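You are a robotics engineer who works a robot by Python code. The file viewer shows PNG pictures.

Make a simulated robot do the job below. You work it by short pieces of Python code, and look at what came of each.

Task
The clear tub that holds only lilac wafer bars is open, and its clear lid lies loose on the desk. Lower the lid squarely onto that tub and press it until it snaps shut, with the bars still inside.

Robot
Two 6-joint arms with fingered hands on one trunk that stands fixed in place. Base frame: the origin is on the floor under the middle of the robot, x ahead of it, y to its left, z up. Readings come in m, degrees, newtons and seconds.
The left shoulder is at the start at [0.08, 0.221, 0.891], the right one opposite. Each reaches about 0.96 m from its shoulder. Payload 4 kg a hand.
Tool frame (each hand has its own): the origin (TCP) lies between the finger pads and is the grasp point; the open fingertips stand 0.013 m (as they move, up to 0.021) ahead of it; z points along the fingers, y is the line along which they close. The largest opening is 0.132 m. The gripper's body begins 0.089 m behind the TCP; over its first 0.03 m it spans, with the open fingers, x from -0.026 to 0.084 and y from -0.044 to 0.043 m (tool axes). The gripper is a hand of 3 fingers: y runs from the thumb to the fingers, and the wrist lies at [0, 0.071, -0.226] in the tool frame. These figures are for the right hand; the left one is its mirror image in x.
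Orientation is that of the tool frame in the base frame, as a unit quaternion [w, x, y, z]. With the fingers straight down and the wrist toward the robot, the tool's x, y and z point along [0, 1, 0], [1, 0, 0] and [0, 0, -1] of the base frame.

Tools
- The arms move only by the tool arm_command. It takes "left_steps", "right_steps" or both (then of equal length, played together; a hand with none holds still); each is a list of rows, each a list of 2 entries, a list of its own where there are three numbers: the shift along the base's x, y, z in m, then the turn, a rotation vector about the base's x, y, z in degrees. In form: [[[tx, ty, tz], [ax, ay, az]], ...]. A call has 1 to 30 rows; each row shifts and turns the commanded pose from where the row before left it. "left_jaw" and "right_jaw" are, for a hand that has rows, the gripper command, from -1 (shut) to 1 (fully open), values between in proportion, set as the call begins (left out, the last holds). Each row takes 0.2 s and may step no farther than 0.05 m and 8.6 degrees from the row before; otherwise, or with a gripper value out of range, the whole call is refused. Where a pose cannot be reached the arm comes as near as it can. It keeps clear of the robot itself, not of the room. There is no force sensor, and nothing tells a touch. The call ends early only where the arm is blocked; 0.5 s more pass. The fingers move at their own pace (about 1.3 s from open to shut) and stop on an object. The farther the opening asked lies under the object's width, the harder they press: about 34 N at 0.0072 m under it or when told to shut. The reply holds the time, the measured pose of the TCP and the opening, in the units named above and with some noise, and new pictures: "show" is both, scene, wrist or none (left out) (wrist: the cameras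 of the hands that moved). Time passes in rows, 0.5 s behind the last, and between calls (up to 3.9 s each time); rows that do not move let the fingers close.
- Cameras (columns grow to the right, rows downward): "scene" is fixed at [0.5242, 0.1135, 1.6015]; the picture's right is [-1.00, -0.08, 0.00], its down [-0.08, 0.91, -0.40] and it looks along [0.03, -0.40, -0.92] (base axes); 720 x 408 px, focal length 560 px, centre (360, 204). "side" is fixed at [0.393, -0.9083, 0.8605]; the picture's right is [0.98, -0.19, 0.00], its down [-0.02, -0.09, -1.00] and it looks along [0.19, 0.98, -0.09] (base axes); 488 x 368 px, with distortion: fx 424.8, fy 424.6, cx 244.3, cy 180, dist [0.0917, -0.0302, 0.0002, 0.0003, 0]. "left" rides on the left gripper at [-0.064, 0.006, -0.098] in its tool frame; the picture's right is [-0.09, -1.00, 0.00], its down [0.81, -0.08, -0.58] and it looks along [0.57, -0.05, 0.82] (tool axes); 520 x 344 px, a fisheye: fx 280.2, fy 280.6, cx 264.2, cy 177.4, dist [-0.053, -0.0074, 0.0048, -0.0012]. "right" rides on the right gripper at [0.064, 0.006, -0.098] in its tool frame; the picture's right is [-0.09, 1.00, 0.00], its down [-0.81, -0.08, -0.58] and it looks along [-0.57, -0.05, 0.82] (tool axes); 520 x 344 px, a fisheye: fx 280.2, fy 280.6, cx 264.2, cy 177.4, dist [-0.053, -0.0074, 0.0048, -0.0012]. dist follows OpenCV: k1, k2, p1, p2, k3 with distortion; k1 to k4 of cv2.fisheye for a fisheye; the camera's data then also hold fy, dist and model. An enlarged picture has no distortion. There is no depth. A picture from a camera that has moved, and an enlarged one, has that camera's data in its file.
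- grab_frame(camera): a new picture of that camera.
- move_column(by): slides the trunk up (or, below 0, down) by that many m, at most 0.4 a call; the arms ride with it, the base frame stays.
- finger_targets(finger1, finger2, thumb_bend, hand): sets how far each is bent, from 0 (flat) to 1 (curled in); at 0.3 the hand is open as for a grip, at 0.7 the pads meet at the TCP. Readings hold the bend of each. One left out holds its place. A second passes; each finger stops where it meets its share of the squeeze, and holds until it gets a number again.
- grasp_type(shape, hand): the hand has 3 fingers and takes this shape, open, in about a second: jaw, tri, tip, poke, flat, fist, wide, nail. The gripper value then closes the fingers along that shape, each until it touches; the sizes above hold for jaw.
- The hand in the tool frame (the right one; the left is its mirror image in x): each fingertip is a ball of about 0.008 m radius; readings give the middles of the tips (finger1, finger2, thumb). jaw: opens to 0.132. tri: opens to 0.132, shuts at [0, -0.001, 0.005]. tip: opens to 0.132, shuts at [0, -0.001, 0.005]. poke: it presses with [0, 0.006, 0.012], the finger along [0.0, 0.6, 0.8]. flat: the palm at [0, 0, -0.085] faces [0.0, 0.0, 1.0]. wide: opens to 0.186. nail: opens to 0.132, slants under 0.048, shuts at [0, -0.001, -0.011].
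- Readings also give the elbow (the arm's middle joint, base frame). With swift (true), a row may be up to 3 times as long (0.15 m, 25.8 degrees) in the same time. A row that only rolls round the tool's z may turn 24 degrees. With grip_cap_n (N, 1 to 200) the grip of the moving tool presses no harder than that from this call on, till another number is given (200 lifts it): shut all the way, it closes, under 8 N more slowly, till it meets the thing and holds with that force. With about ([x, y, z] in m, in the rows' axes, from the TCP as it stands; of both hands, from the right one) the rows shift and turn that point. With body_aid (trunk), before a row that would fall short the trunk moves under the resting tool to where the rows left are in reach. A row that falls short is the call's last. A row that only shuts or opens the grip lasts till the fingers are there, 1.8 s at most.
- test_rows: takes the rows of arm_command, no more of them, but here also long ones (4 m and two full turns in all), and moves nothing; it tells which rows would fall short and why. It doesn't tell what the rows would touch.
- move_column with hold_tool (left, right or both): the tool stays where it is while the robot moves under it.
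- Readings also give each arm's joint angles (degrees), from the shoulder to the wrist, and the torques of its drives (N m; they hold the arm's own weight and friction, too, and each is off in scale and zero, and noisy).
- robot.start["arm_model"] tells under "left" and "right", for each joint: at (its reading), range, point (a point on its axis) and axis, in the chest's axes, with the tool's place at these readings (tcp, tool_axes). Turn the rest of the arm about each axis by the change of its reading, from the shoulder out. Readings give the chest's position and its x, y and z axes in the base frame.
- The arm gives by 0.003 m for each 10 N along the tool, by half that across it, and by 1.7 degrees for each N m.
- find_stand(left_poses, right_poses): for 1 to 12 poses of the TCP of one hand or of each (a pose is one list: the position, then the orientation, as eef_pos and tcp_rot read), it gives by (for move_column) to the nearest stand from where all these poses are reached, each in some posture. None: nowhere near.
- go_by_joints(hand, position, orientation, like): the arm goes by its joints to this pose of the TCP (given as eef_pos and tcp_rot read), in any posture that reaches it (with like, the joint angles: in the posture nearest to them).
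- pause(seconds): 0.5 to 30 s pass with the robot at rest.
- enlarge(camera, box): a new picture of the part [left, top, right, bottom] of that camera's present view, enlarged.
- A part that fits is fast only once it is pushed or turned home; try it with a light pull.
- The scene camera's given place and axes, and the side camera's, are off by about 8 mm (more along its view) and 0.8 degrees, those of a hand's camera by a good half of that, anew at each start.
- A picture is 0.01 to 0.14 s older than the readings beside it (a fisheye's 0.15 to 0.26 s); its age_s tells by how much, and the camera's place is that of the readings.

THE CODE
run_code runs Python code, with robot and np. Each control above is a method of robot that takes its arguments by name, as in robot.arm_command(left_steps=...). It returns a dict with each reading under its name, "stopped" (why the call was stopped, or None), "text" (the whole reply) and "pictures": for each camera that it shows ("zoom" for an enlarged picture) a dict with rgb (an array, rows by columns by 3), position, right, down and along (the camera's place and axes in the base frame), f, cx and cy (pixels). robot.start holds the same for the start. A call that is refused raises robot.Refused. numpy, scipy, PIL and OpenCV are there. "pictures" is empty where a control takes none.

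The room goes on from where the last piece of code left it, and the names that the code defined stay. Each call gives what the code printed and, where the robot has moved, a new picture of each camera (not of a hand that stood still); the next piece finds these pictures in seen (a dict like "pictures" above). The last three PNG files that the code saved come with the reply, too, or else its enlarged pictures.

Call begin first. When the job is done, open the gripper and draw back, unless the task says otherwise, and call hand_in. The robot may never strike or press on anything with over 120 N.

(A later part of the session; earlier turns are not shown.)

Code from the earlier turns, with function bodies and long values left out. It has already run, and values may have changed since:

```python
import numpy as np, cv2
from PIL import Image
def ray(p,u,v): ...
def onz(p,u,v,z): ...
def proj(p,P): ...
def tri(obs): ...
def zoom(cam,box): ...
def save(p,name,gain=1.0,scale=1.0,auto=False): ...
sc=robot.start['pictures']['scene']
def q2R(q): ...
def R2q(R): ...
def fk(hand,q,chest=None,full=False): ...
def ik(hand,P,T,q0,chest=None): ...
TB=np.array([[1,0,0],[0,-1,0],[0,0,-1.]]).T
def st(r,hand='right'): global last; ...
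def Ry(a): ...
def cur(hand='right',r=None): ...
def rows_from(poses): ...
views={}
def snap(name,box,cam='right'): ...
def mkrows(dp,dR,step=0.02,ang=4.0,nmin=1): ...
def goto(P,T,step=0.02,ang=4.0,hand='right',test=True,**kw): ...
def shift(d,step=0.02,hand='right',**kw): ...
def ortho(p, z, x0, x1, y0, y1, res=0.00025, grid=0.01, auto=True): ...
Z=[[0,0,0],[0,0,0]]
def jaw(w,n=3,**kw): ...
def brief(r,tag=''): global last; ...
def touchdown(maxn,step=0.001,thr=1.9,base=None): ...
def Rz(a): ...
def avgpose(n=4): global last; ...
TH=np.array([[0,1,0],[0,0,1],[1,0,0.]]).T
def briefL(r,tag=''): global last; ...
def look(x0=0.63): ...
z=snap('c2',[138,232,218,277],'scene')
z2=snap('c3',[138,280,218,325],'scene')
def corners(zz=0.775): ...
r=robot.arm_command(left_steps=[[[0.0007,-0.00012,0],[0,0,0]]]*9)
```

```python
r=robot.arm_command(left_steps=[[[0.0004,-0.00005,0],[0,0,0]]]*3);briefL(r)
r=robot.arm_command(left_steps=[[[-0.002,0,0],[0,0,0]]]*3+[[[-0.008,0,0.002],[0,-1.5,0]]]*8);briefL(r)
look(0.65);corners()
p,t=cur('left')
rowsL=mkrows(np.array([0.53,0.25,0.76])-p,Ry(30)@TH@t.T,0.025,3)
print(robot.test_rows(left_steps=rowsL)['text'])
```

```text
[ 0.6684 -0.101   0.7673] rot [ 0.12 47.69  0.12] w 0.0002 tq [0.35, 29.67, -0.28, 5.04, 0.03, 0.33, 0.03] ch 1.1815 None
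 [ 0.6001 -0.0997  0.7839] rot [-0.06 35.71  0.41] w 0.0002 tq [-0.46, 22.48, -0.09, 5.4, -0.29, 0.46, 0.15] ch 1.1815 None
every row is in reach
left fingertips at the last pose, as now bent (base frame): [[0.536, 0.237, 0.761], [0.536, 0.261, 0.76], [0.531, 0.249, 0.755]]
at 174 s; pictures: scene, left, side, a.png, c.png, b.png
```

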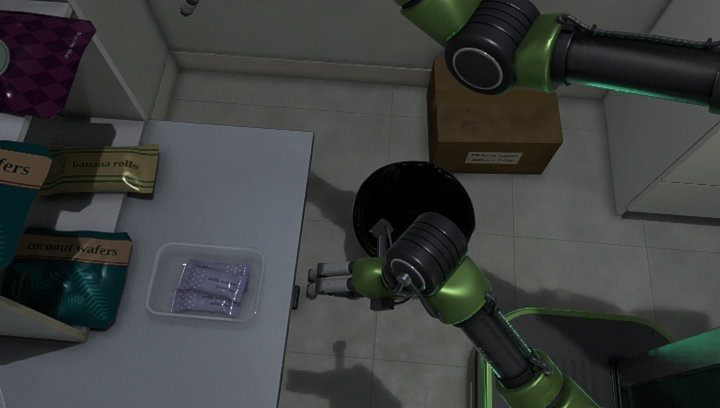

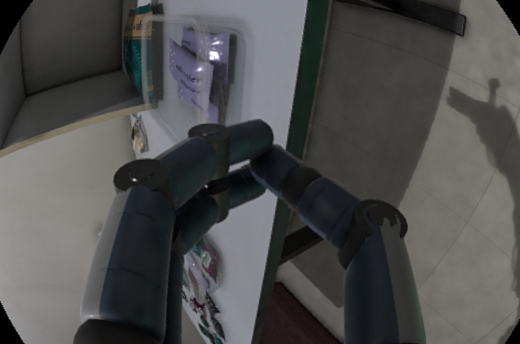

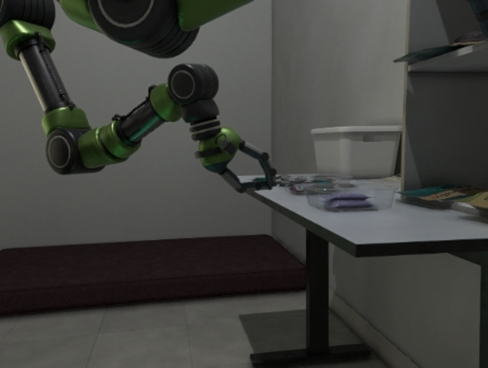

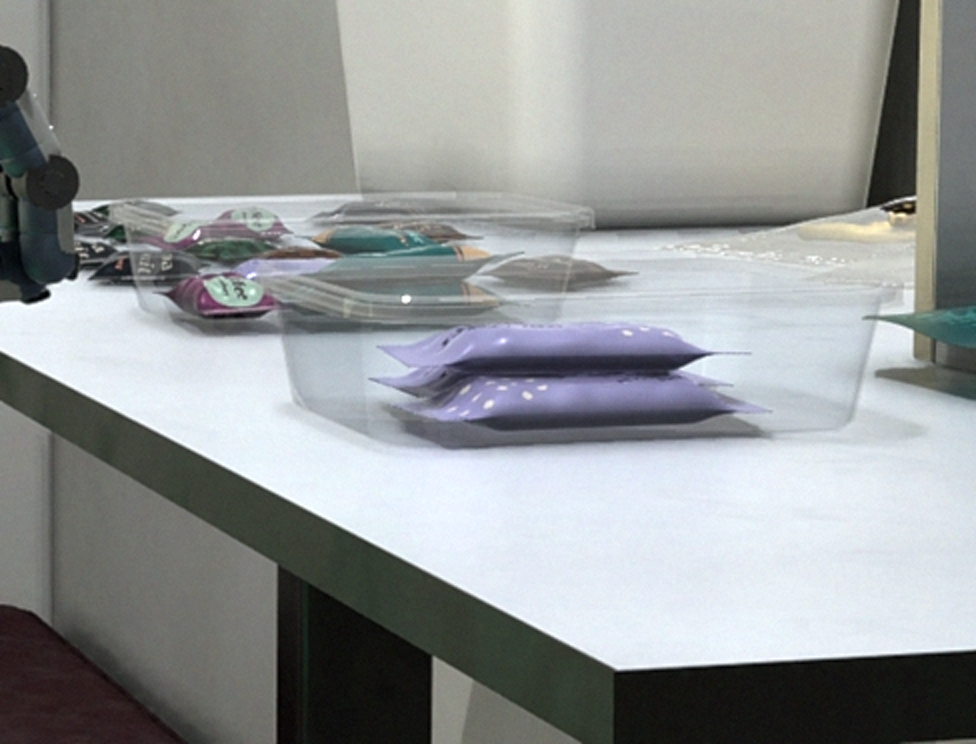

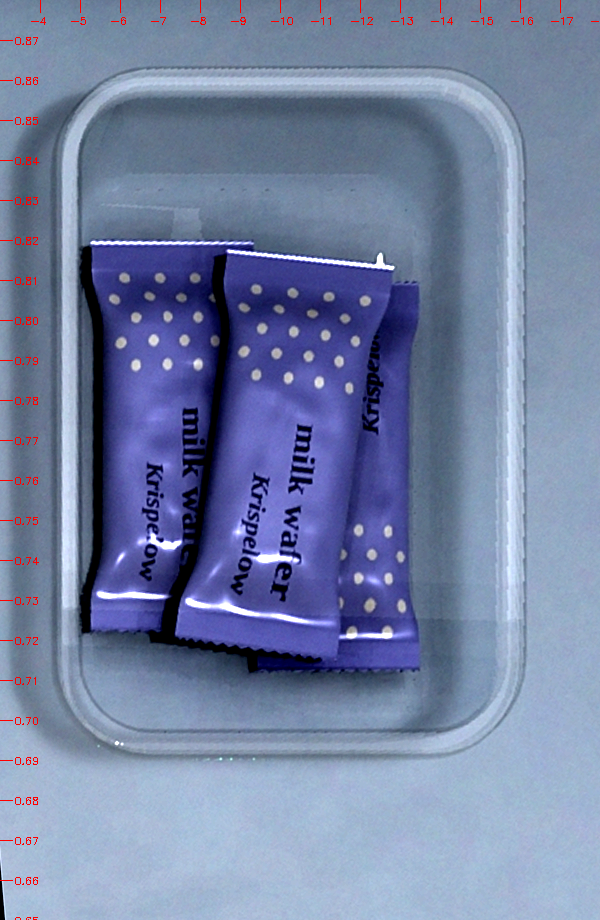

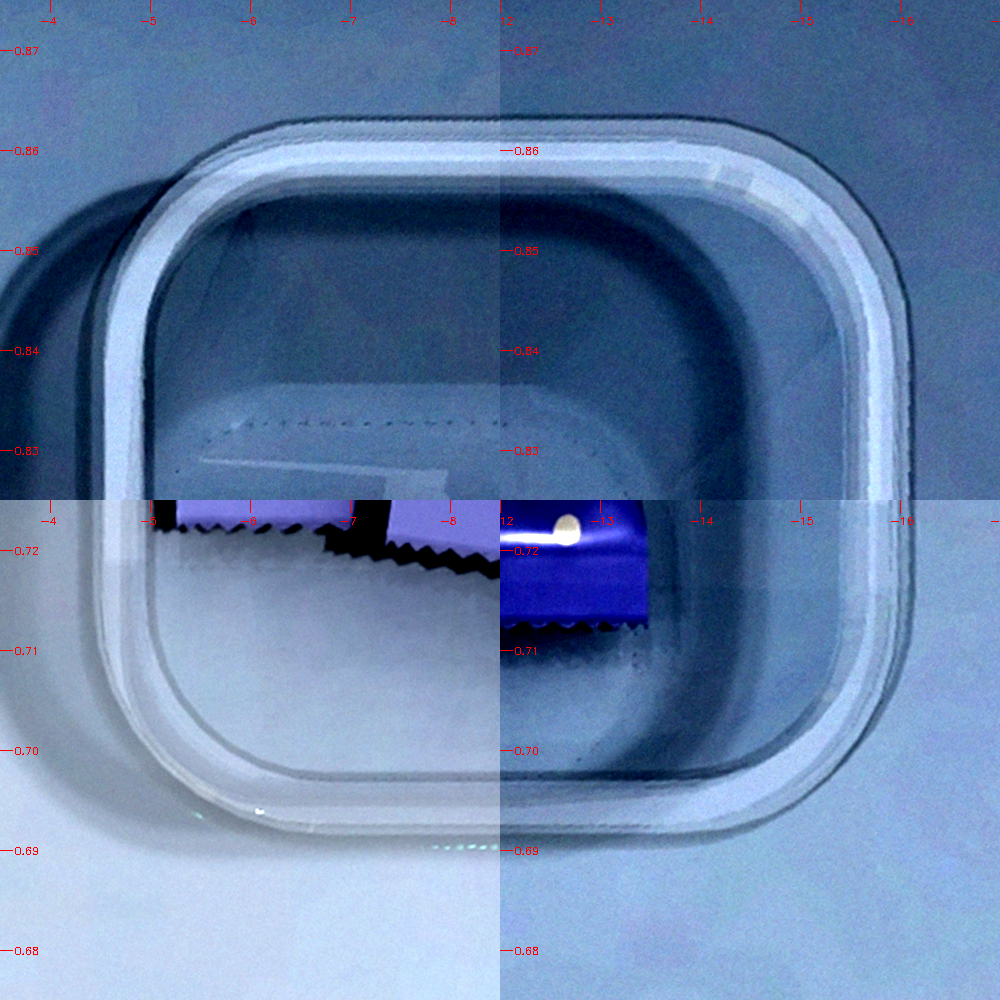

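```python
p,t=cur('left')
rowsL=mkrows(np.array([0.575,-0.03,0.768])-p,Rz(-35)@TH@t.T,0.02,4)
tx=robot.test_rows(left_steps=rowsL)['text'];print(tx)
r=robot.arm_command(left_steps=rowsL);briefL(r)
r=robot.arm_command(left_steps=[Z]*5,left_jaw=0.6,grip_cap_n=200);briefL(r)
robot.pause(seconds=0.5)
f=robot.grab_frame(camera='left')['pictures']['left']
def rimviews(tag):
    f=robot.grab_frame(camera='left')['pictures']['left']
    ims=[]
    for P in ([0.705,-0.047,0.772],[0.705,-0.155,0.772]):
        c=proj(f,P)[0]; z=zoom('left',[int(c[0]-30),int(c[1]-30),int(c[0]+30),int(c[1]+30)])
        views[tag+str(len(ims))]=z
        ims.append(np.rot90(z['rgb'],-1))
    z=zoom('side',[300,172,406,214]);views[tag+'s']=z
    return np.hstack(ims),z['rgb']
pre=rimviews('pre')
save(pre[0],'a.png',auto=True,scale=1.3);save(pre[1],'b.png',gain=2.5,scale=2)
z=zoom('left',[200,40,340,240]);save(np.rot90(z['rgb'],-1),'c.png',auto=True,scale=2)
```

```text
every row is in reach
left fingertips at the last pose, as now bent (base frame): [[0.572, -0.042, 0.772], [0.587, -0.023, 0.771], [0.578, -0.032, 0.764]]
 [ 0.575  -0.0296  0.7683] rot [  0.06  -0.17 -35.09] w 0.0002 tq [0.2, 10.02, -0.34, 5.58, 0.44, 0.83, 0.05] ch 1.1815 None
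 [ 0.575  -0.0296  0.7681] rot [  0.     0.   -35.28] w 0.1051 tq [-0.29, 10.52, -0.09, 6.56, 0.35, 0.69, 0.15] ch 1.1817 None
at 179 s; pictures: scene, left, side, a.png, b.png, c.png
```

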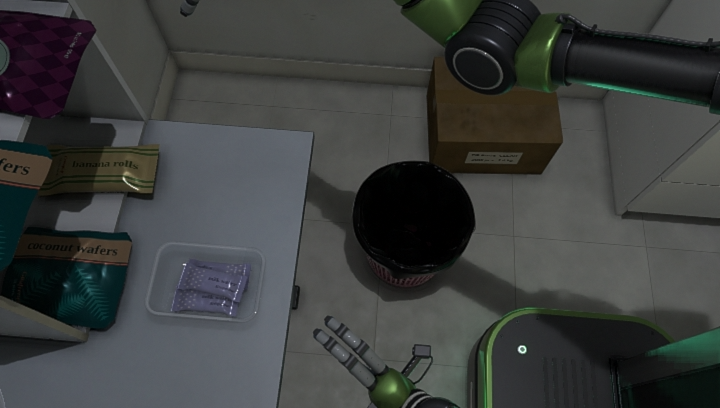

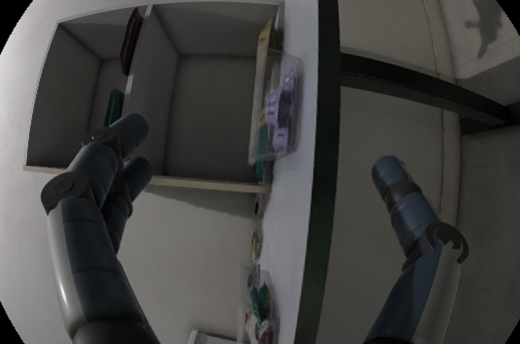

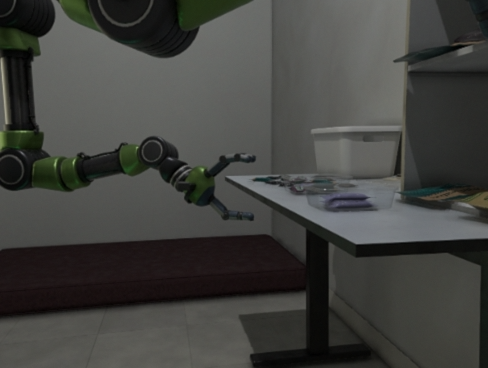

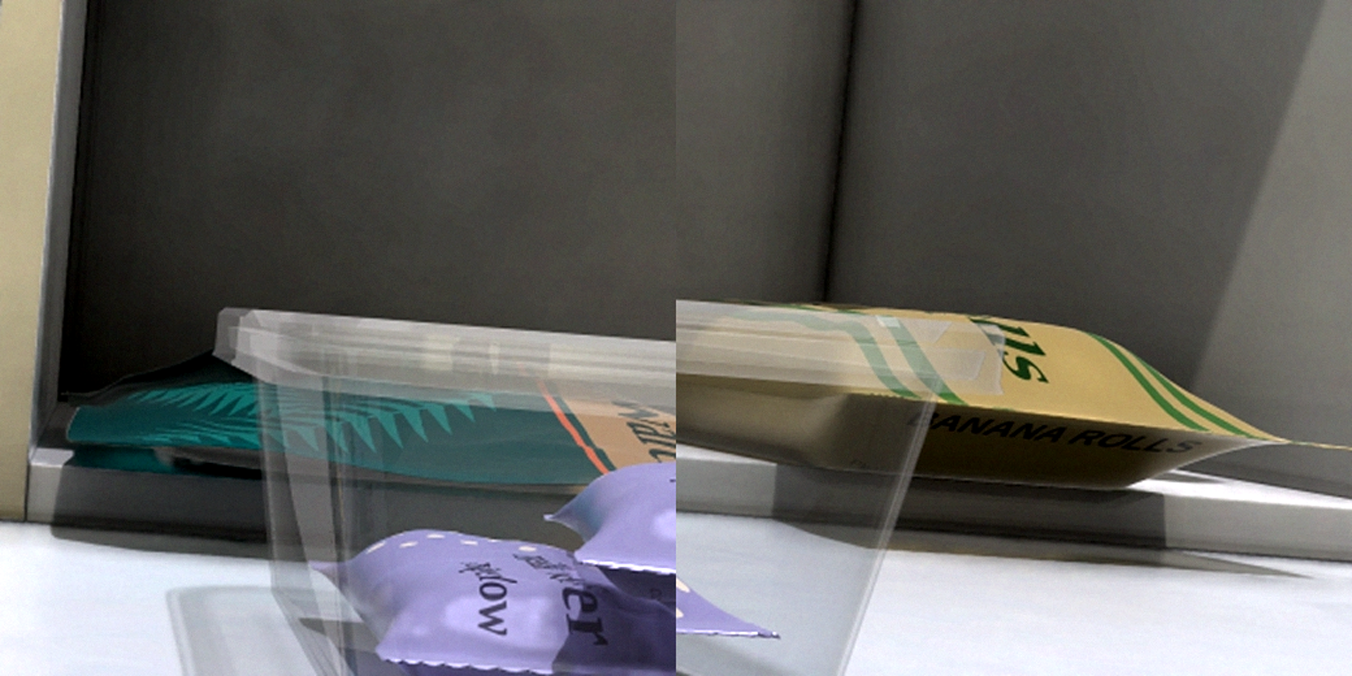

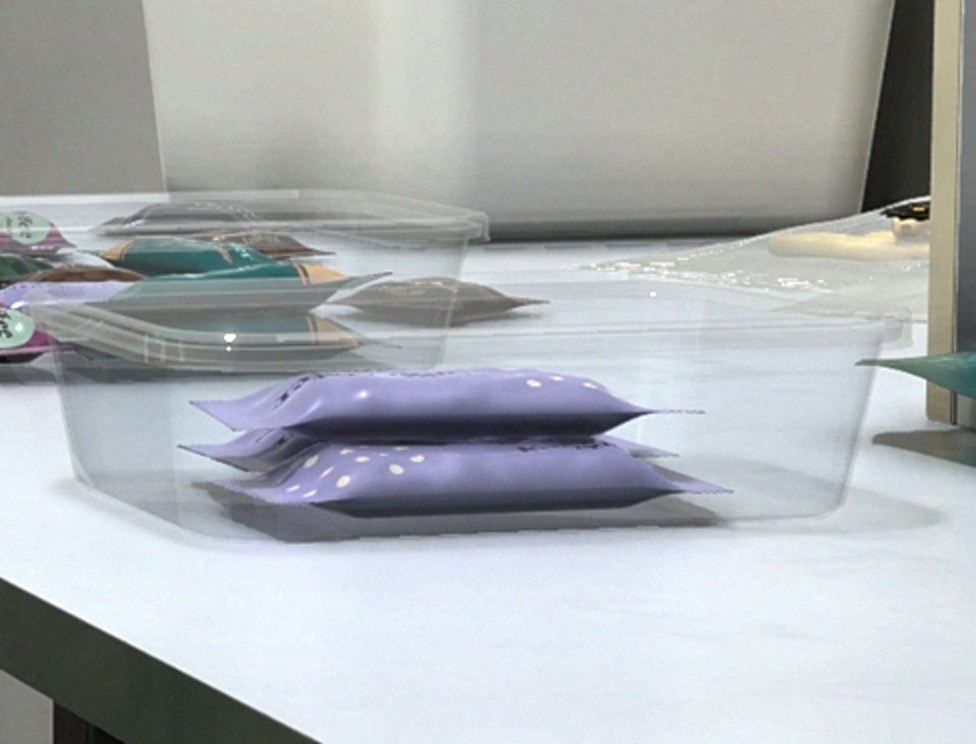

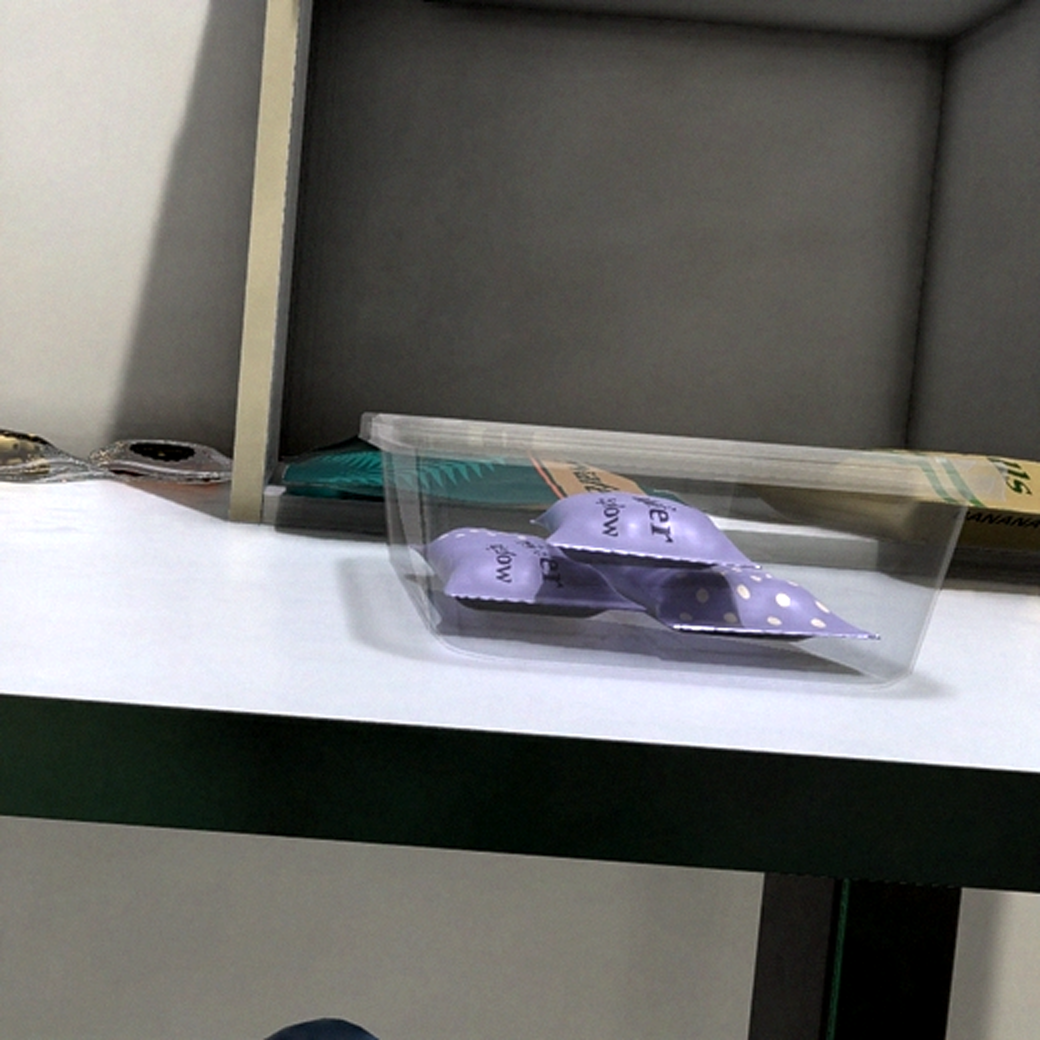

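```python
r=st(robot.move_column(by=-0.045,hold_tool='left'))
p,t=cur()
T1=Ry(-28)@TB
rows=mkrows(np.array([0.73,-0.33,0.88])-p,T1@t.T,0.025,4)+mkrows(np.array([0.755,-0.098,0.855])-np.array([0.73,-0.33,0.88]),Ry(6),0.025,4)
tx=robot.test_rows(right_steps=rows)['text'];print(tx)
if 'every row' in tx:
    r=st(robot.arm_command(right_steps=rows));print(r['right_elbow'])
    robot.pause(seconds=0.5)
    z=snap('T3',[150,0,390,250]);print(z['position'])
    Image.fromarray(ortho(z,0.773,0.67,0.88,-0.175,-0.03,res=0.0002)).save('c.png')
    f=robot.grab_frame(camera='right')['pictures']['right']
    ims=[]
    for (x0,x1) in ((0.825,0.875),(0.675,0.725)):
        row=[]
        for (y0,y1) in ((-0.085,-0.035),(-0.17,-0.12)):
            c=proj(f,[(x0+x1)/2,(y0+y1)/2,0.773])[0]
            z=zoom('right',[int(c[0]-42),max(0,int(c[1]-42)),int(c[0]+42),int(c[1]+42)])
            row.append(ortho(z,0.773,x0,x1,y0,y1,res=0.0001)[:500,:500])
        ims.append(np.hstack(row))
    Image.fromarray(np.vstack(ims)).save('b.png')
```

```text
t 180.4 stopped None right [ 0.7773 -0.4895  0.9602] [ 0.063  0.952 -0.163  0.253] w 0.1314 q [27.0, 59.4, 0.0, 68.7, -137.9, 100.3, -90.4] chest z 1.1374
every row is in reach
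right fingertips at the last pose, as now bent (base frame): [[0.767, -0.173, 0.855], [0.745, -0.173, 0.846], [0.756, -0.024, 0.851]]
t 185.2 stopped None right [ 0.753  -0.097   0.8542] [ 0.003  0.981 -0.003  0.195] w 0.1314 q [-5.3, 44.1, 0.0, 81.9, -142.2, 97.5, -77.7] chest z 1.1378
[0.3689, -0.1935, 0.894]
[ 0.7766 -0.1028  0.9677]
at 186 s; pictures: scene, right, left, side, c.png, b.png
```

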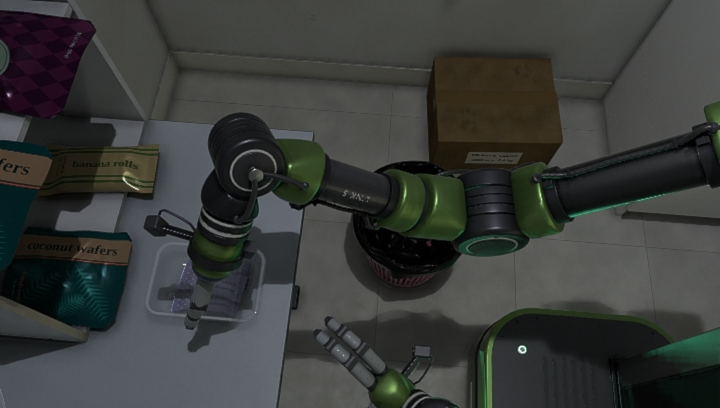

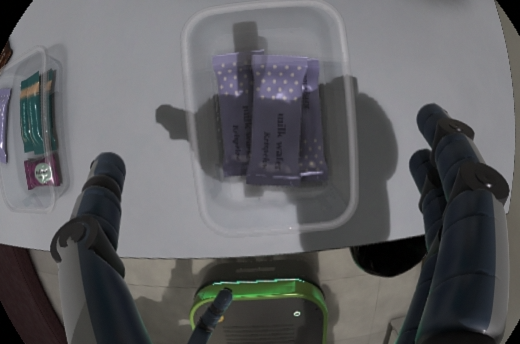

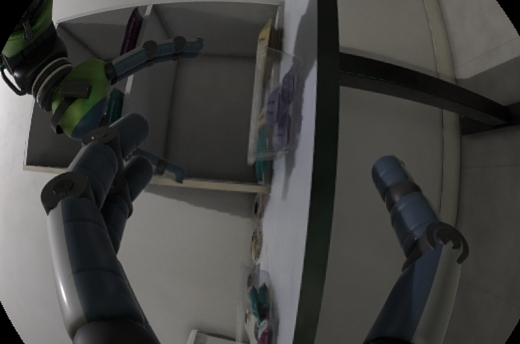

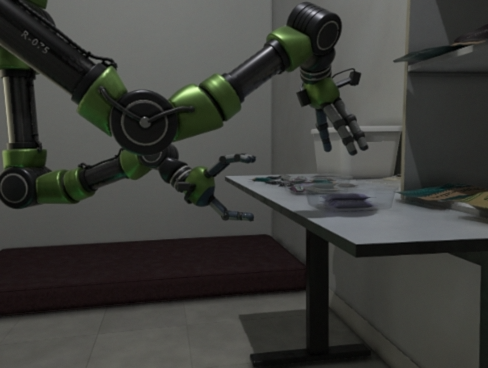

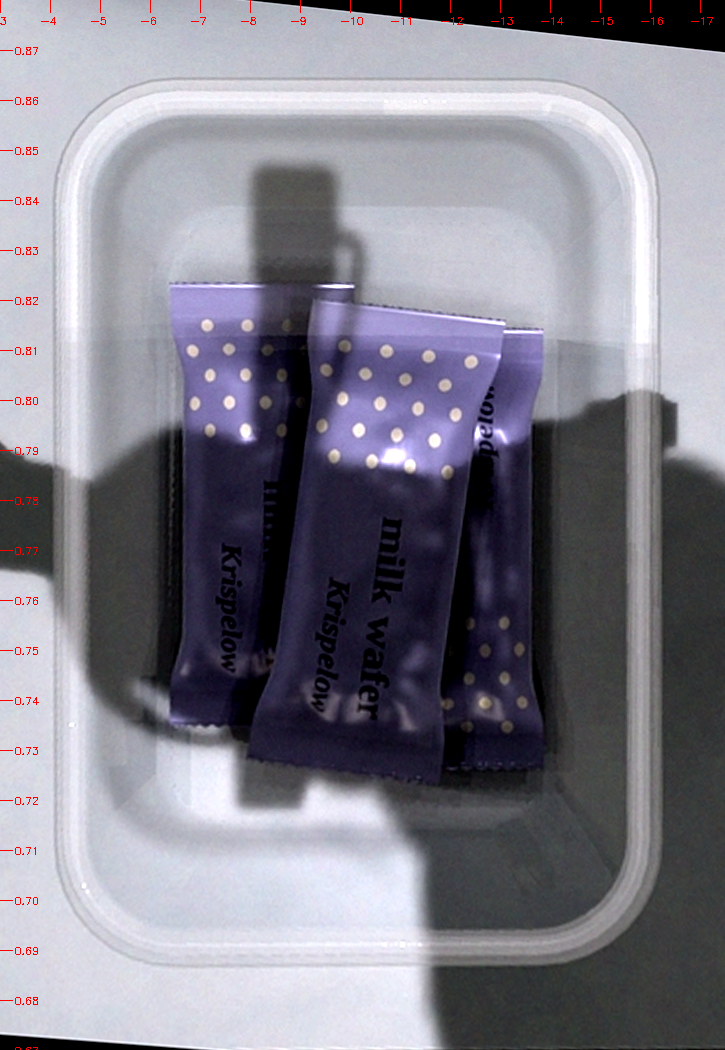

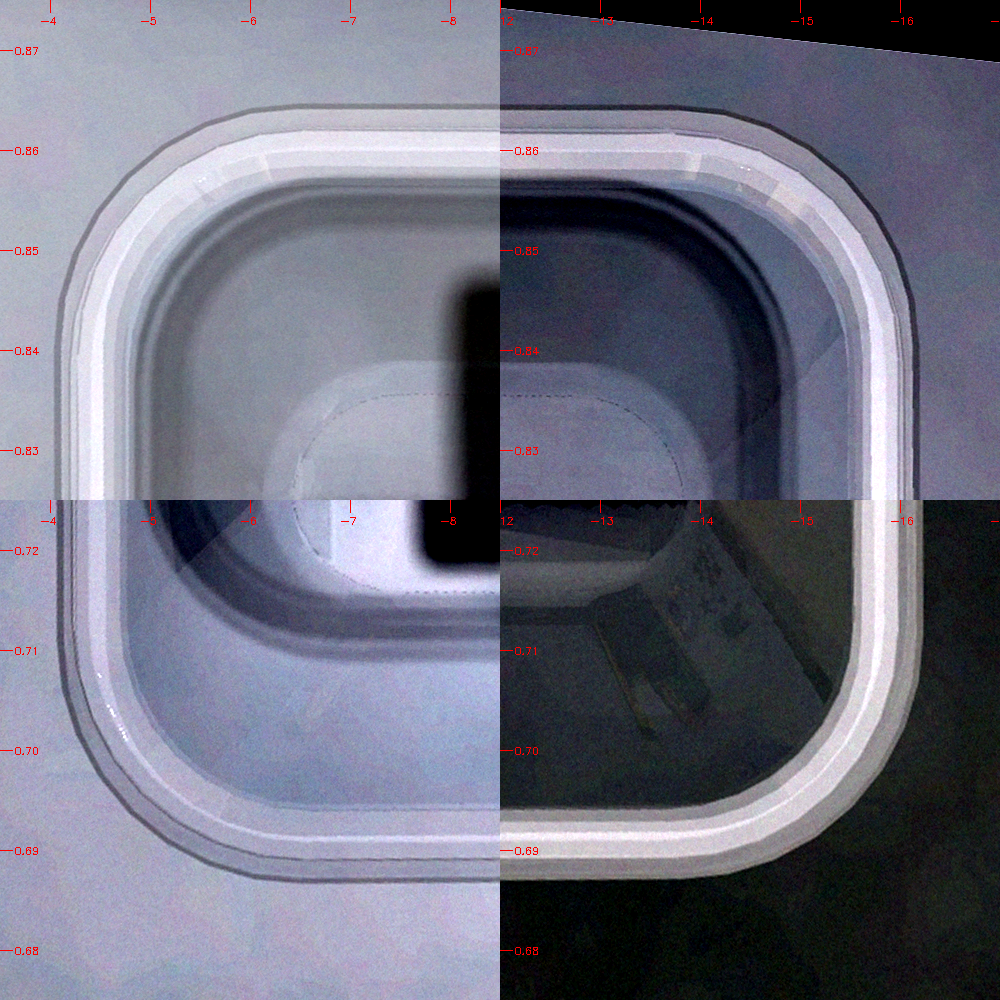

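```python
r=goto([0.774,-0.102,0.81],TB,step=0.01,ang=3,right_jaw=0.08/0.132*2-1,grip_cap_n=200);brief(r);print(r['right_fingertips'],r['right_elbow'])
p,t=avgpose(2)
r=robot.arm_command(right_steps=mkrows(np.array([0.774,-0.102,0.795])-p,TB@t.T,0.004));brief(r)
tb=[]
for i in range(3):
    r=robot.pause(seconds=0.5);tb.append(r['right_joint torques'])
base=np.mean(tb,0);print(base);last=r
pre=rimviews('pre')
r=touchdown(12,thr=2.5,base=base)
z=snap('s2',[300,160,420,220],'side');save(z,'a.png',gain=2.5,scale=2)
z=zoom('left',[200,40,340,240]);save(np.rot90(z['rgb'],-1),'c.png',auto=True,scale=2)
```

```text
t 187.8 stopped None right [ 0.7761 -0.1035  0.8101] [-0.001  1.     0.    -0.002] w 0.0808 q [-3.8, 63.8, 0.0, 37.9, -139.6, 96.6, -79.5] chest z 1.1378
 [ 0.7761 -0.1035  0.8101] rot [0.11 0.23 0.  ] w 0.0808 tq [-0.28, 23.74, -0.56, 8.0, 0.46, -0.08, -0.07] ch 1.1378 None
[[0.0122, 0.047, 0.0064], [-0.0119, 0.0476, 0.005], [0.0004, -0.049, 0.0043]] [0.431, -0.1986, 1.0069]
 [ 0.7728 -0.1026  0.7966] rot [0.11 0.23 0.  ] w 0.0808 tq [0.49, 23.46, -0.39, 7.74, 0.56, -0.22, -0.15] ch 1.1378 None
[ 0.02666667 24.07       -0.47333333  7.78333333  0.52333333 -0.12333333
 -0.11      ]
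0 [ 0.7744 -0.1023  0.7955] rot [0.11 0.23 0.  ] w 0.0808 tq [0.19, 24.38, -0.54, 7.54, 0.48, -0.2, -0.15] ch 1.1378 None
     F~ 0.0
1 [ 0.7735 -0.1023  0.7954] rot [0.11 0.23 0.  ] w 0.0808 tq [0.14, 23.66, -0.57, 8.02, 0.54, -0.06, -0.11] ch 1.1378 None
     F~ 0.1
2 [ 0.7745 -0.1035  0.7936] rot [0.11 0.23 0.  ] w 0.0808 tq [0.09, 24.21, -0.37, 7.49, 0.49, -0.21, -0.14] ch 1.1378 None
     F~ 0.3
3 [ 0.7734 -0.1023  0.7919] rot [0.11 0.23 0.  ] w 0.0808 tq [-0.38, 23.65, -0.54, 7.43, 0.46, -0.21, -0.14] ch 1.1378 None
     F~ 0.8
4 [ 0.7728 -0.1038  0.7909] rot [0.11 0.23 0.  ] w 0.0808 tq [0.4, 23.65, -0.5, 8.1, 0.61, -0.04, -0.14] ch 1.1378 None
     F~ -0.0
5 [ 0.7738 -0.1043  0.7895] rot [0.11 0.23 0.  ] w 0.0809 tq [0.11, 24.09, -0.51, 7.32, 0.41, -0.23, -0.15] ch 1.1379 None
     F~ 0.6
6 [ 0.773  -0.1033  0.7892] rot [0.   0.23 0.  ] w 0.0805 tq [-0.49, 23.3, -0.5, 7.81, 0.55, 0.0, -0.04] ch 1.1378 None
     F~ 0.6
7 [ 0.773  -0.1033  0.7889] rot [0.   0.11 0.  ] w 0.0805 tq [-0.08, 22.24, -0.38, 7.05, 0.38, 0.05, 0.0] ch 1.1379 None
     F~ 2.5
at 195 s; pictures: scene, right, side, a.png, c.png
```

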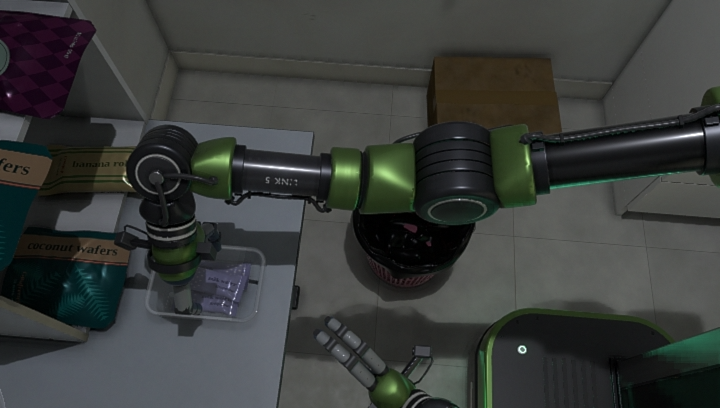

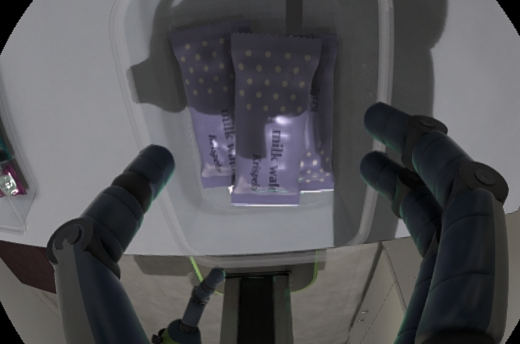

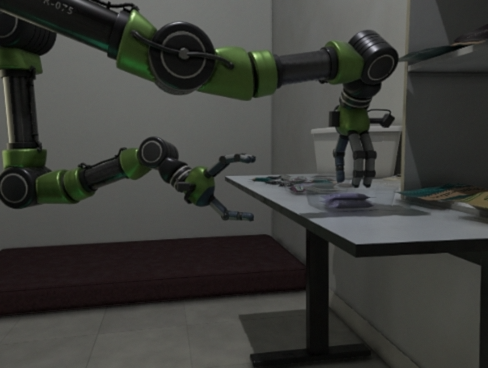

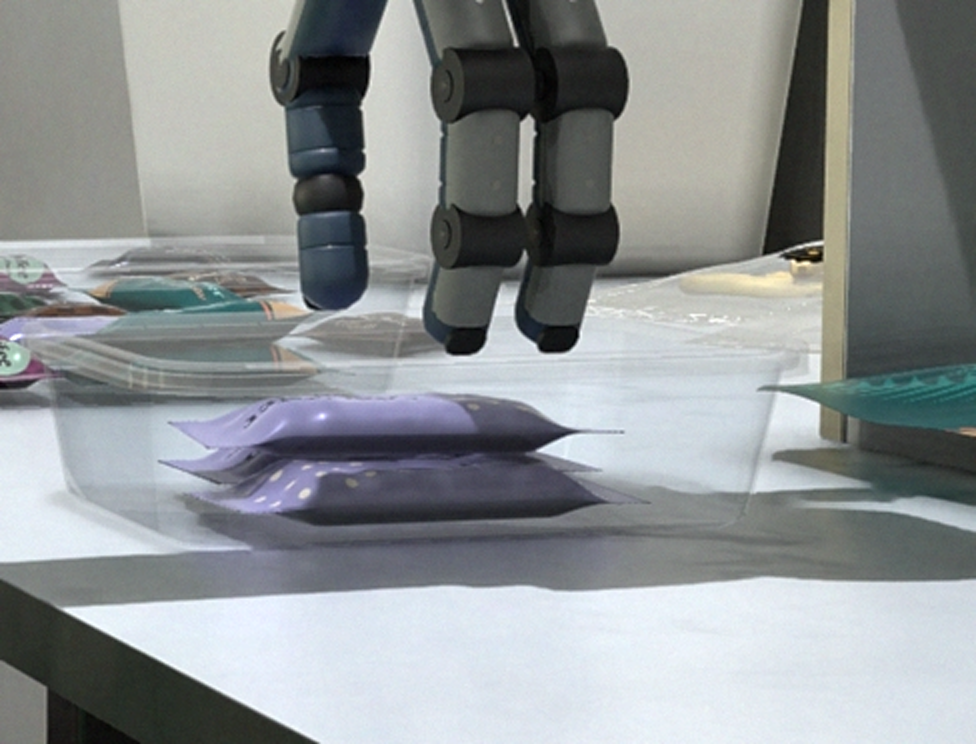

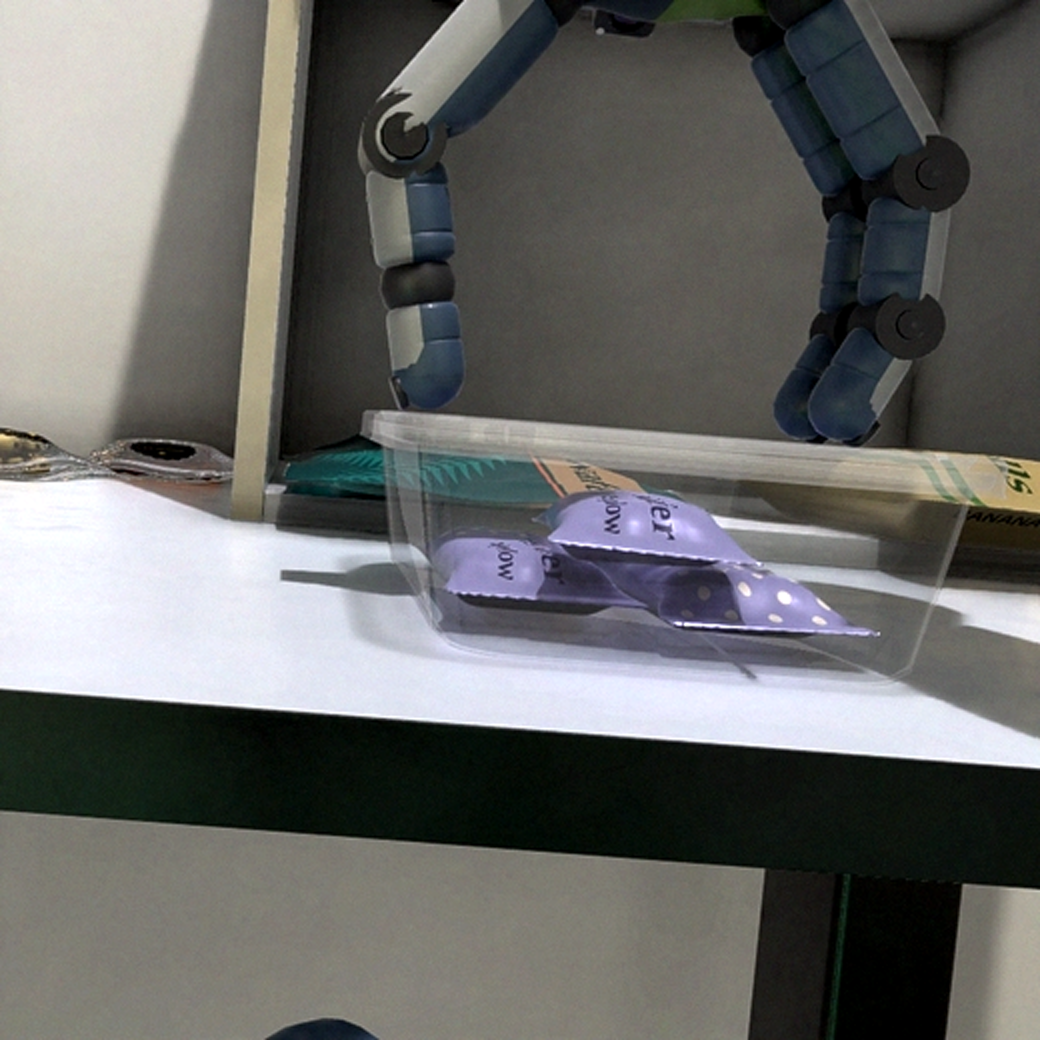

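```python
def Fest(r):
    d=base-np.array(r['right_joint torques'])
    return d[1]/0.70,d[3]/0.35
def lidshot():
    z=zoom('left',[222,128,282,188]);return np.rot90(z['rgb'],-1)
shots=[lidshot()]
over=0
r=robot.arm_command(right_steps=[[[0,0,-0.0005],[-0.6,0,0]]]);brief(r)
for i in range(8):
    r=robot.arm_command(right_steps=[[[0,0,-0.00075],[0,0,0]]]*2);over+=1.5;brief(r,over)
    F=Fest(r);print('    F',np.round(F,1),r['right_fingertips'])
    if i%2==1: shots.append(lidshot())
    if np.mean(F)>20: break
shots.append(lidshot())
save(np.hstack([s[120:420,100:400] for s in shots]),'a.png',gain=2.0)
z=zoom('left',[200,40,340,240]);save(np.rot90(z['rgb'],-1),'c.png',auto=True,scale=2)
```

```text
[ 0.7734 -0.1034  0.7903] rot [-0.46  0.    0.  ] w 0.0804 tq [-0.1, 22.09, -0.48, 6.15, 0.11, -0.2, -0.16] ch 1.1379 None
1.5 [ 0.7734 -0.1035  0.79  ] rot [-0.46  0.    0.  ] w 0.0792 tq [-0.1, 20.2, -0.46, 5.76, 0.15, -0.04, -0.01] ch 1.1379 None
    F [5.5 5.8] [[0.0115, 0.0477, 0.0053], [-0.0119, 0.0476, 0.005], [0.0004, -0.049, 0.0043]]
3.0 [ 0.7735 -0.1036  0.79  ] rot [-0.34  0.    0.  ] w 0.0798 tq [0.96, 18.45, -0.52, 5.03, -0.14, 0.04, -0.09] ch 1.1377 None
    F [8.  7.9] [[0.0115, 0.0477, 0.0053], [-0.0119, 0.0476, 0.005], [0.0004, -0.049, 0.0043]]
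4.5 [ 0.7735 -0.1035  0.79  ] rot [-0.34  0.    0.  ] w 0.0798 tq [-0.06, 17.68, -0.39, 3.87, -0.17, -0.11, -0.15] ch 1.1377 None
    F [ 9.1 11.2] [[0.0115, 0.0477, 0.0053], [-0.0119, 0.0476, 0.005], [0.0004, -0.049, 0.0043]]
6.0 [ 0.7738 -0.1032  0.7899] rot [-0.34  0.    0.  ] w 0.0797 tq [-0.06, 16.05, -0.41, 3.27, -0.48, -0.9, -0.53] ch 1.1381 None
    F [11.5 12.9] [[0.0115, 0.0477, 0.0053], [-0.0119, 0.0476, 0.005], [0.0004, -0.049, 0.0043]]
7.5 [ 0.7737 -0.1033  0.7898] rot [-0.34  0.    0.  ] w 0.0799 tq [0.65, 14.11, -0.4, 2.94, -0.67, -0.49, -0.37] ch 1.138 None
    F [14.2 13.8] [[0.0115, 0.0477, 0.0053], [-0.0119, 0.0476, 0.005], [0.0004, -0.049, 0.0043]]
9.0 [ 0.7738 -0.103   0.7898] rot [-0.34 -0.11  0.  ] w 0.0798 tq [0.03, 13.03, -0.51, 1.77, -0.81, -1.11, -0.64] ch 1.1385 None
    F [15.8 17.2] [[0.0115, 0.0477, 0.0053], [-0.0119, 0.0476, 0.005], [0.0004, -0.049, 0.0043]]
10.5 [ 0.7738 -0.1031  0.79  ] rot [-0.34  0.    0.  ] w 0.0809 tq [-0.85, 10.4, -0.45, 0.23, -0.77, -0.86, -0.52] ch 1.1385 None
    F [19.5 21.6] [[0.0115, 0.0477, 0.0053], [-0.0119, 0.0476, 0.005], [0.0004, -0.049, 0.0043]]
at 201 s; pictures: scene, left, side, a.png, c.png
```

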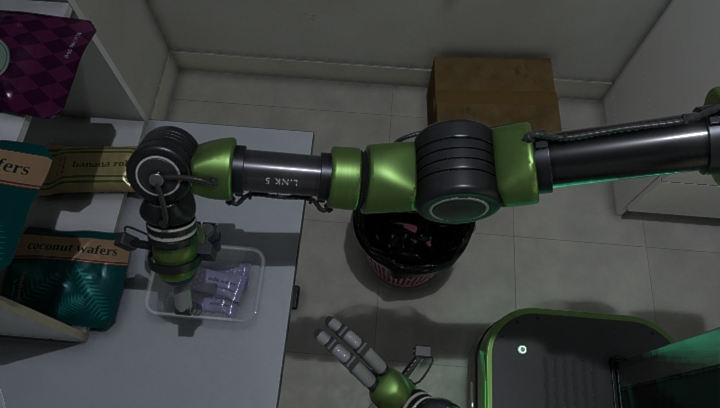

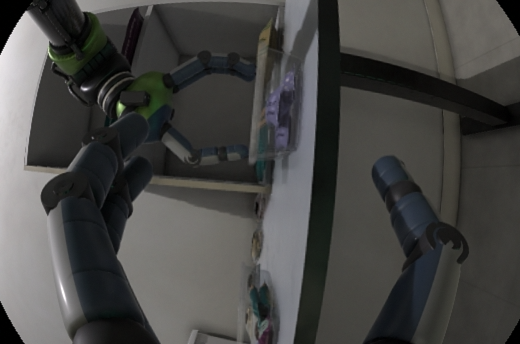

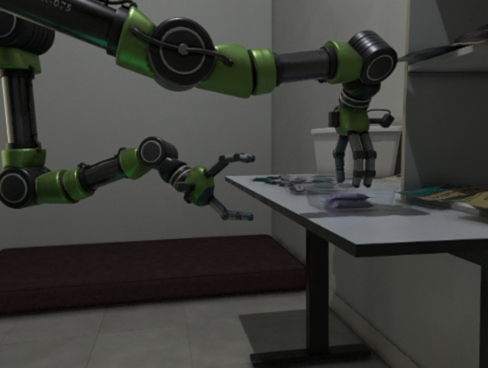

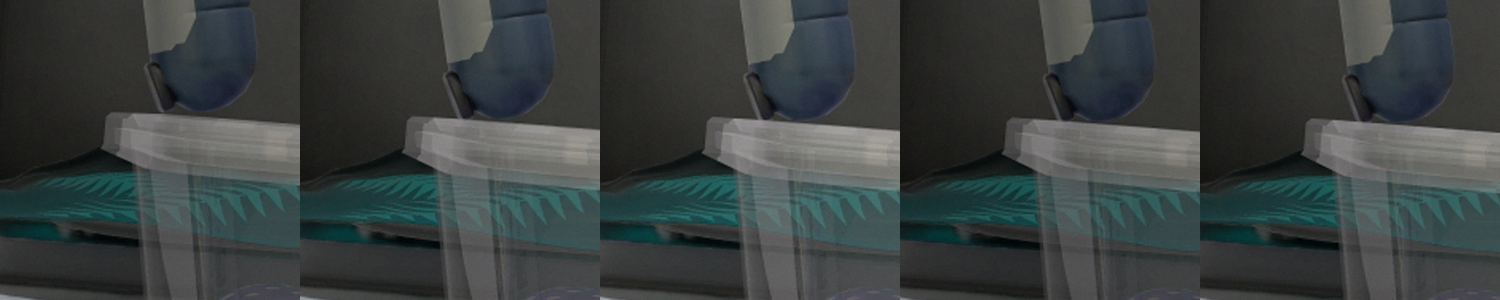

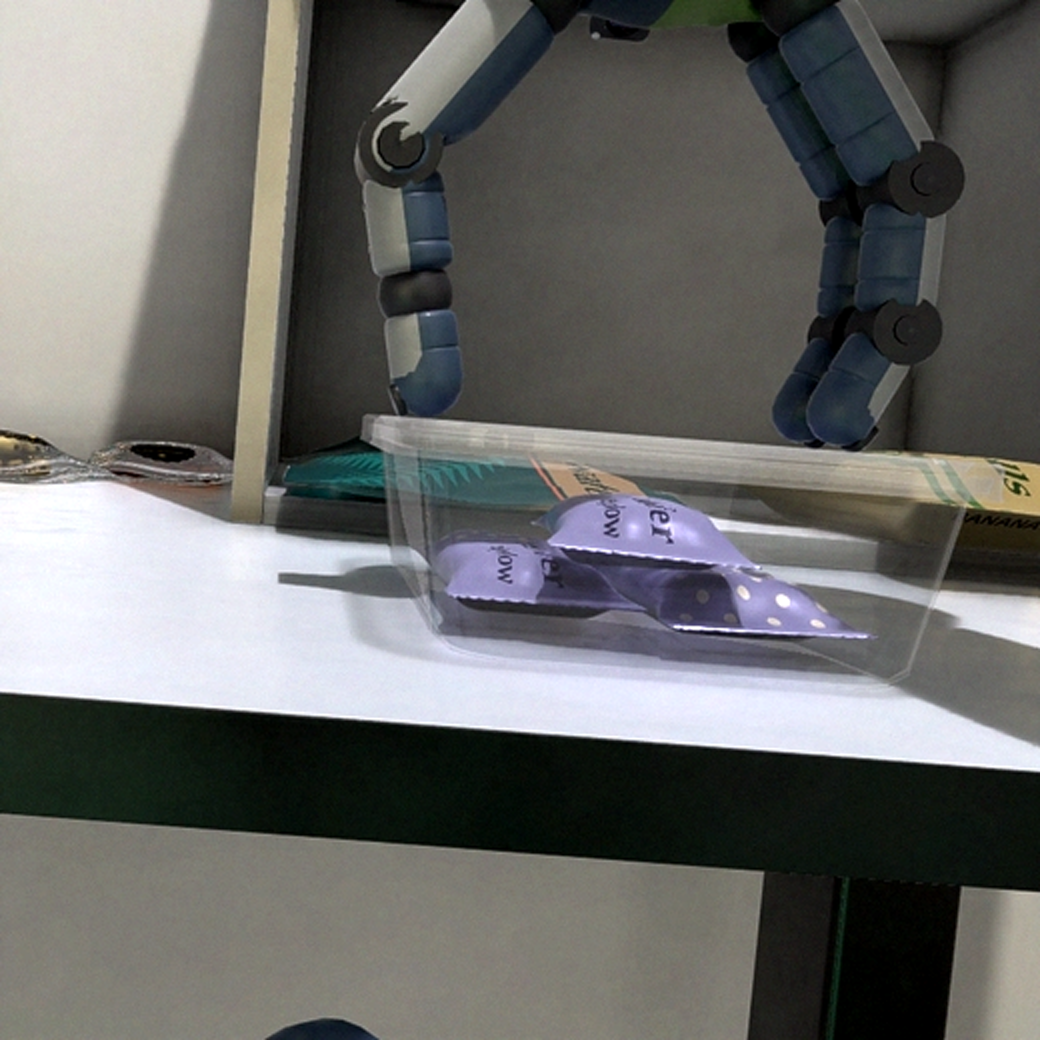

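```python
shots=[lidshot()]
for i in range(8):
    r=robot.arm_command(right_steps=[[[0,0,-0.001],[0,0,0]]]*2);over+=2;brief(r,over)
    F=Fest(r);print('    F',np.round(F,1),r['right_fingertips'])
    if i%2==1: shots.append(lidshot())
    if np.mean(F)>40 or r['stopped']: break
r=robot.pause(seconds=1.0);brief(r);print(np.round(Fest(r),1))
z=zoom('left',[200,40,340,240]);save(np.rot90(z['rgb'],-1),'c.png',auto=True,scale=2)
n=int(np.ceil((over+4)/2))
r=robot.arm_command(right_steps=[[[0,0,0.002],[0,0,0]]]*n+[[[0,0,0.005],[0,0,0]]]*3);brief(r)
shots.append(lidshot())
save(np.hstack([s[120:420,100:400] for s in shots]),'a.png',gain=2.0)
post=rimviews('post')
save(np.vstack([pre[0][150:400],post[0][150:400]]),'b.png',auto=True,scale=1.3)
```

```text
12.5 [ 0.7741 -0.1012  0.7885] rot [-0.34  0.    0.  ] w 0.0793 tq [-0.81, 8.12, -0.51, 0.04, -0.99, -1.45, -0.76] ch 1.1402 None
    F [22.8 22.1] [[0.0115, 0.0477, 0.0053], [-0.0119, 0.0476, 0.005], [0.0004, -0.049, 0.0043]]
14.5 [ 0.7741 -0.1011  0.7886] rot [-0.46 -0.11  0.  ] w 0.0794 tq [-1.1, 6.51, -0.36, -0.8, -1.05, -1.08, -0.61] ch 1.1402 None
    F [25.1 24.5] [[0.0115, 0.0477, 0.0053], [-0.0119, 0.0476, 0.005], [0.0004, -0.049, 0.0043]]
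16.5 [ 0.7741 -0.1015  0.7888] rot [-0.23 -0.34  0.  ] w 0.0809 tq [-1.18, 4.65, -0.38, -2.8, -1.25, -1.26, -0.71] ch 1.1402 None
    F [27.7 30.2] [[0.0115, 0.0477, 0.0053], [-0.0119, 0.0476, 0.005], [0.0004, -0.049, 0.0043]]
18.5 [ 0.774  -0.1015  0.7888] rot [-0.34 -0.34  0.  ] w 0.0809 tq [-1.29, 2.25, -0.51, -3.94, -1.5, -1.32, -0.73] ch 1.139 None
    F [31.2 33.5] [[0.0115, 0.0477, 0.0053], [-0.0119, 0.0476, 0.005], [0.0004, -0.049, 0.0043]]
20.5 [ 0.774  -0.1014  0.7888] rot [-0.34 -0.34  0.  ] w 0.0809 tq [-1.45, 1.33, -0.51, -4.52, -1.61, -1.31, -0.73] ch 1.1389 None
    F [32.5 35.2] [[0.0115, 0.0477, 0.0053], [-0.0119, 0.0476, 0.005], [0.0004, -0.049, 0.0043]]
22.5 [ 0.7741 -0.1011  0.7883] rot [-0.34 -0.46  0.11] w 0.0785 tq [-1.24, -1.46, -0.43, -4.91, -1.71, -1.39, -0.81] ch 1.1377 None
    F [36.5 36.3] [[0.0115, 0.0477, 0.0053], [-0.0119, 0.0476, 0.005], [0.0004, -0.049, 0.0043]]
24.5 [ 0.7752 -0.1015  0.7884] rot [-0.57 -0.34  0.  ] w 0.0798 tq [-1.46, -3.04, -0.38, -6.6, -1.85, -1.35, -0.77] ch 1.1377 None
    F [38.7 41.1] [[0.012, 0.0492, 0.0052], [-0.013, 0.0492, 0.005], [0.0004, -0.049, 0.0043]]
26.5 [ 0.7752 -0.1019  0.7884] rot [-0.46 -0.46  0.  ] w 0.0798 tq [-1.85, -4.66, -0.45, -7.55, -1.76, -1.53, -0.86] ch 1.1377 None
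    F [41.  43.8] [[0.0115, 0.0478, 0.0054], [-0.0115, 0.0482, 0.0047], [0.0004, -0.049, 0.0043]]
 [ 0.7749 -0.1032  0.7876] rot [ 0.11 -0.46  0.11] w 0.0814 tq [-2.23, -4.44, -0.51, -7.34, -2.02, -2.16, -1.19] ch 1.1376 None
[40.7 43.2]
 [ 0.7747 -0.1022  0.8073] rot [-0.46  0.11  0.  ] w 0.0793 tq [0.14, 23.57, -0.46, 7.78, 0.55, -0.1, -0.1] ch 1.1374 None
at 213 s; pictures: scene, right, left, side, c.png, a.png, b.png
```

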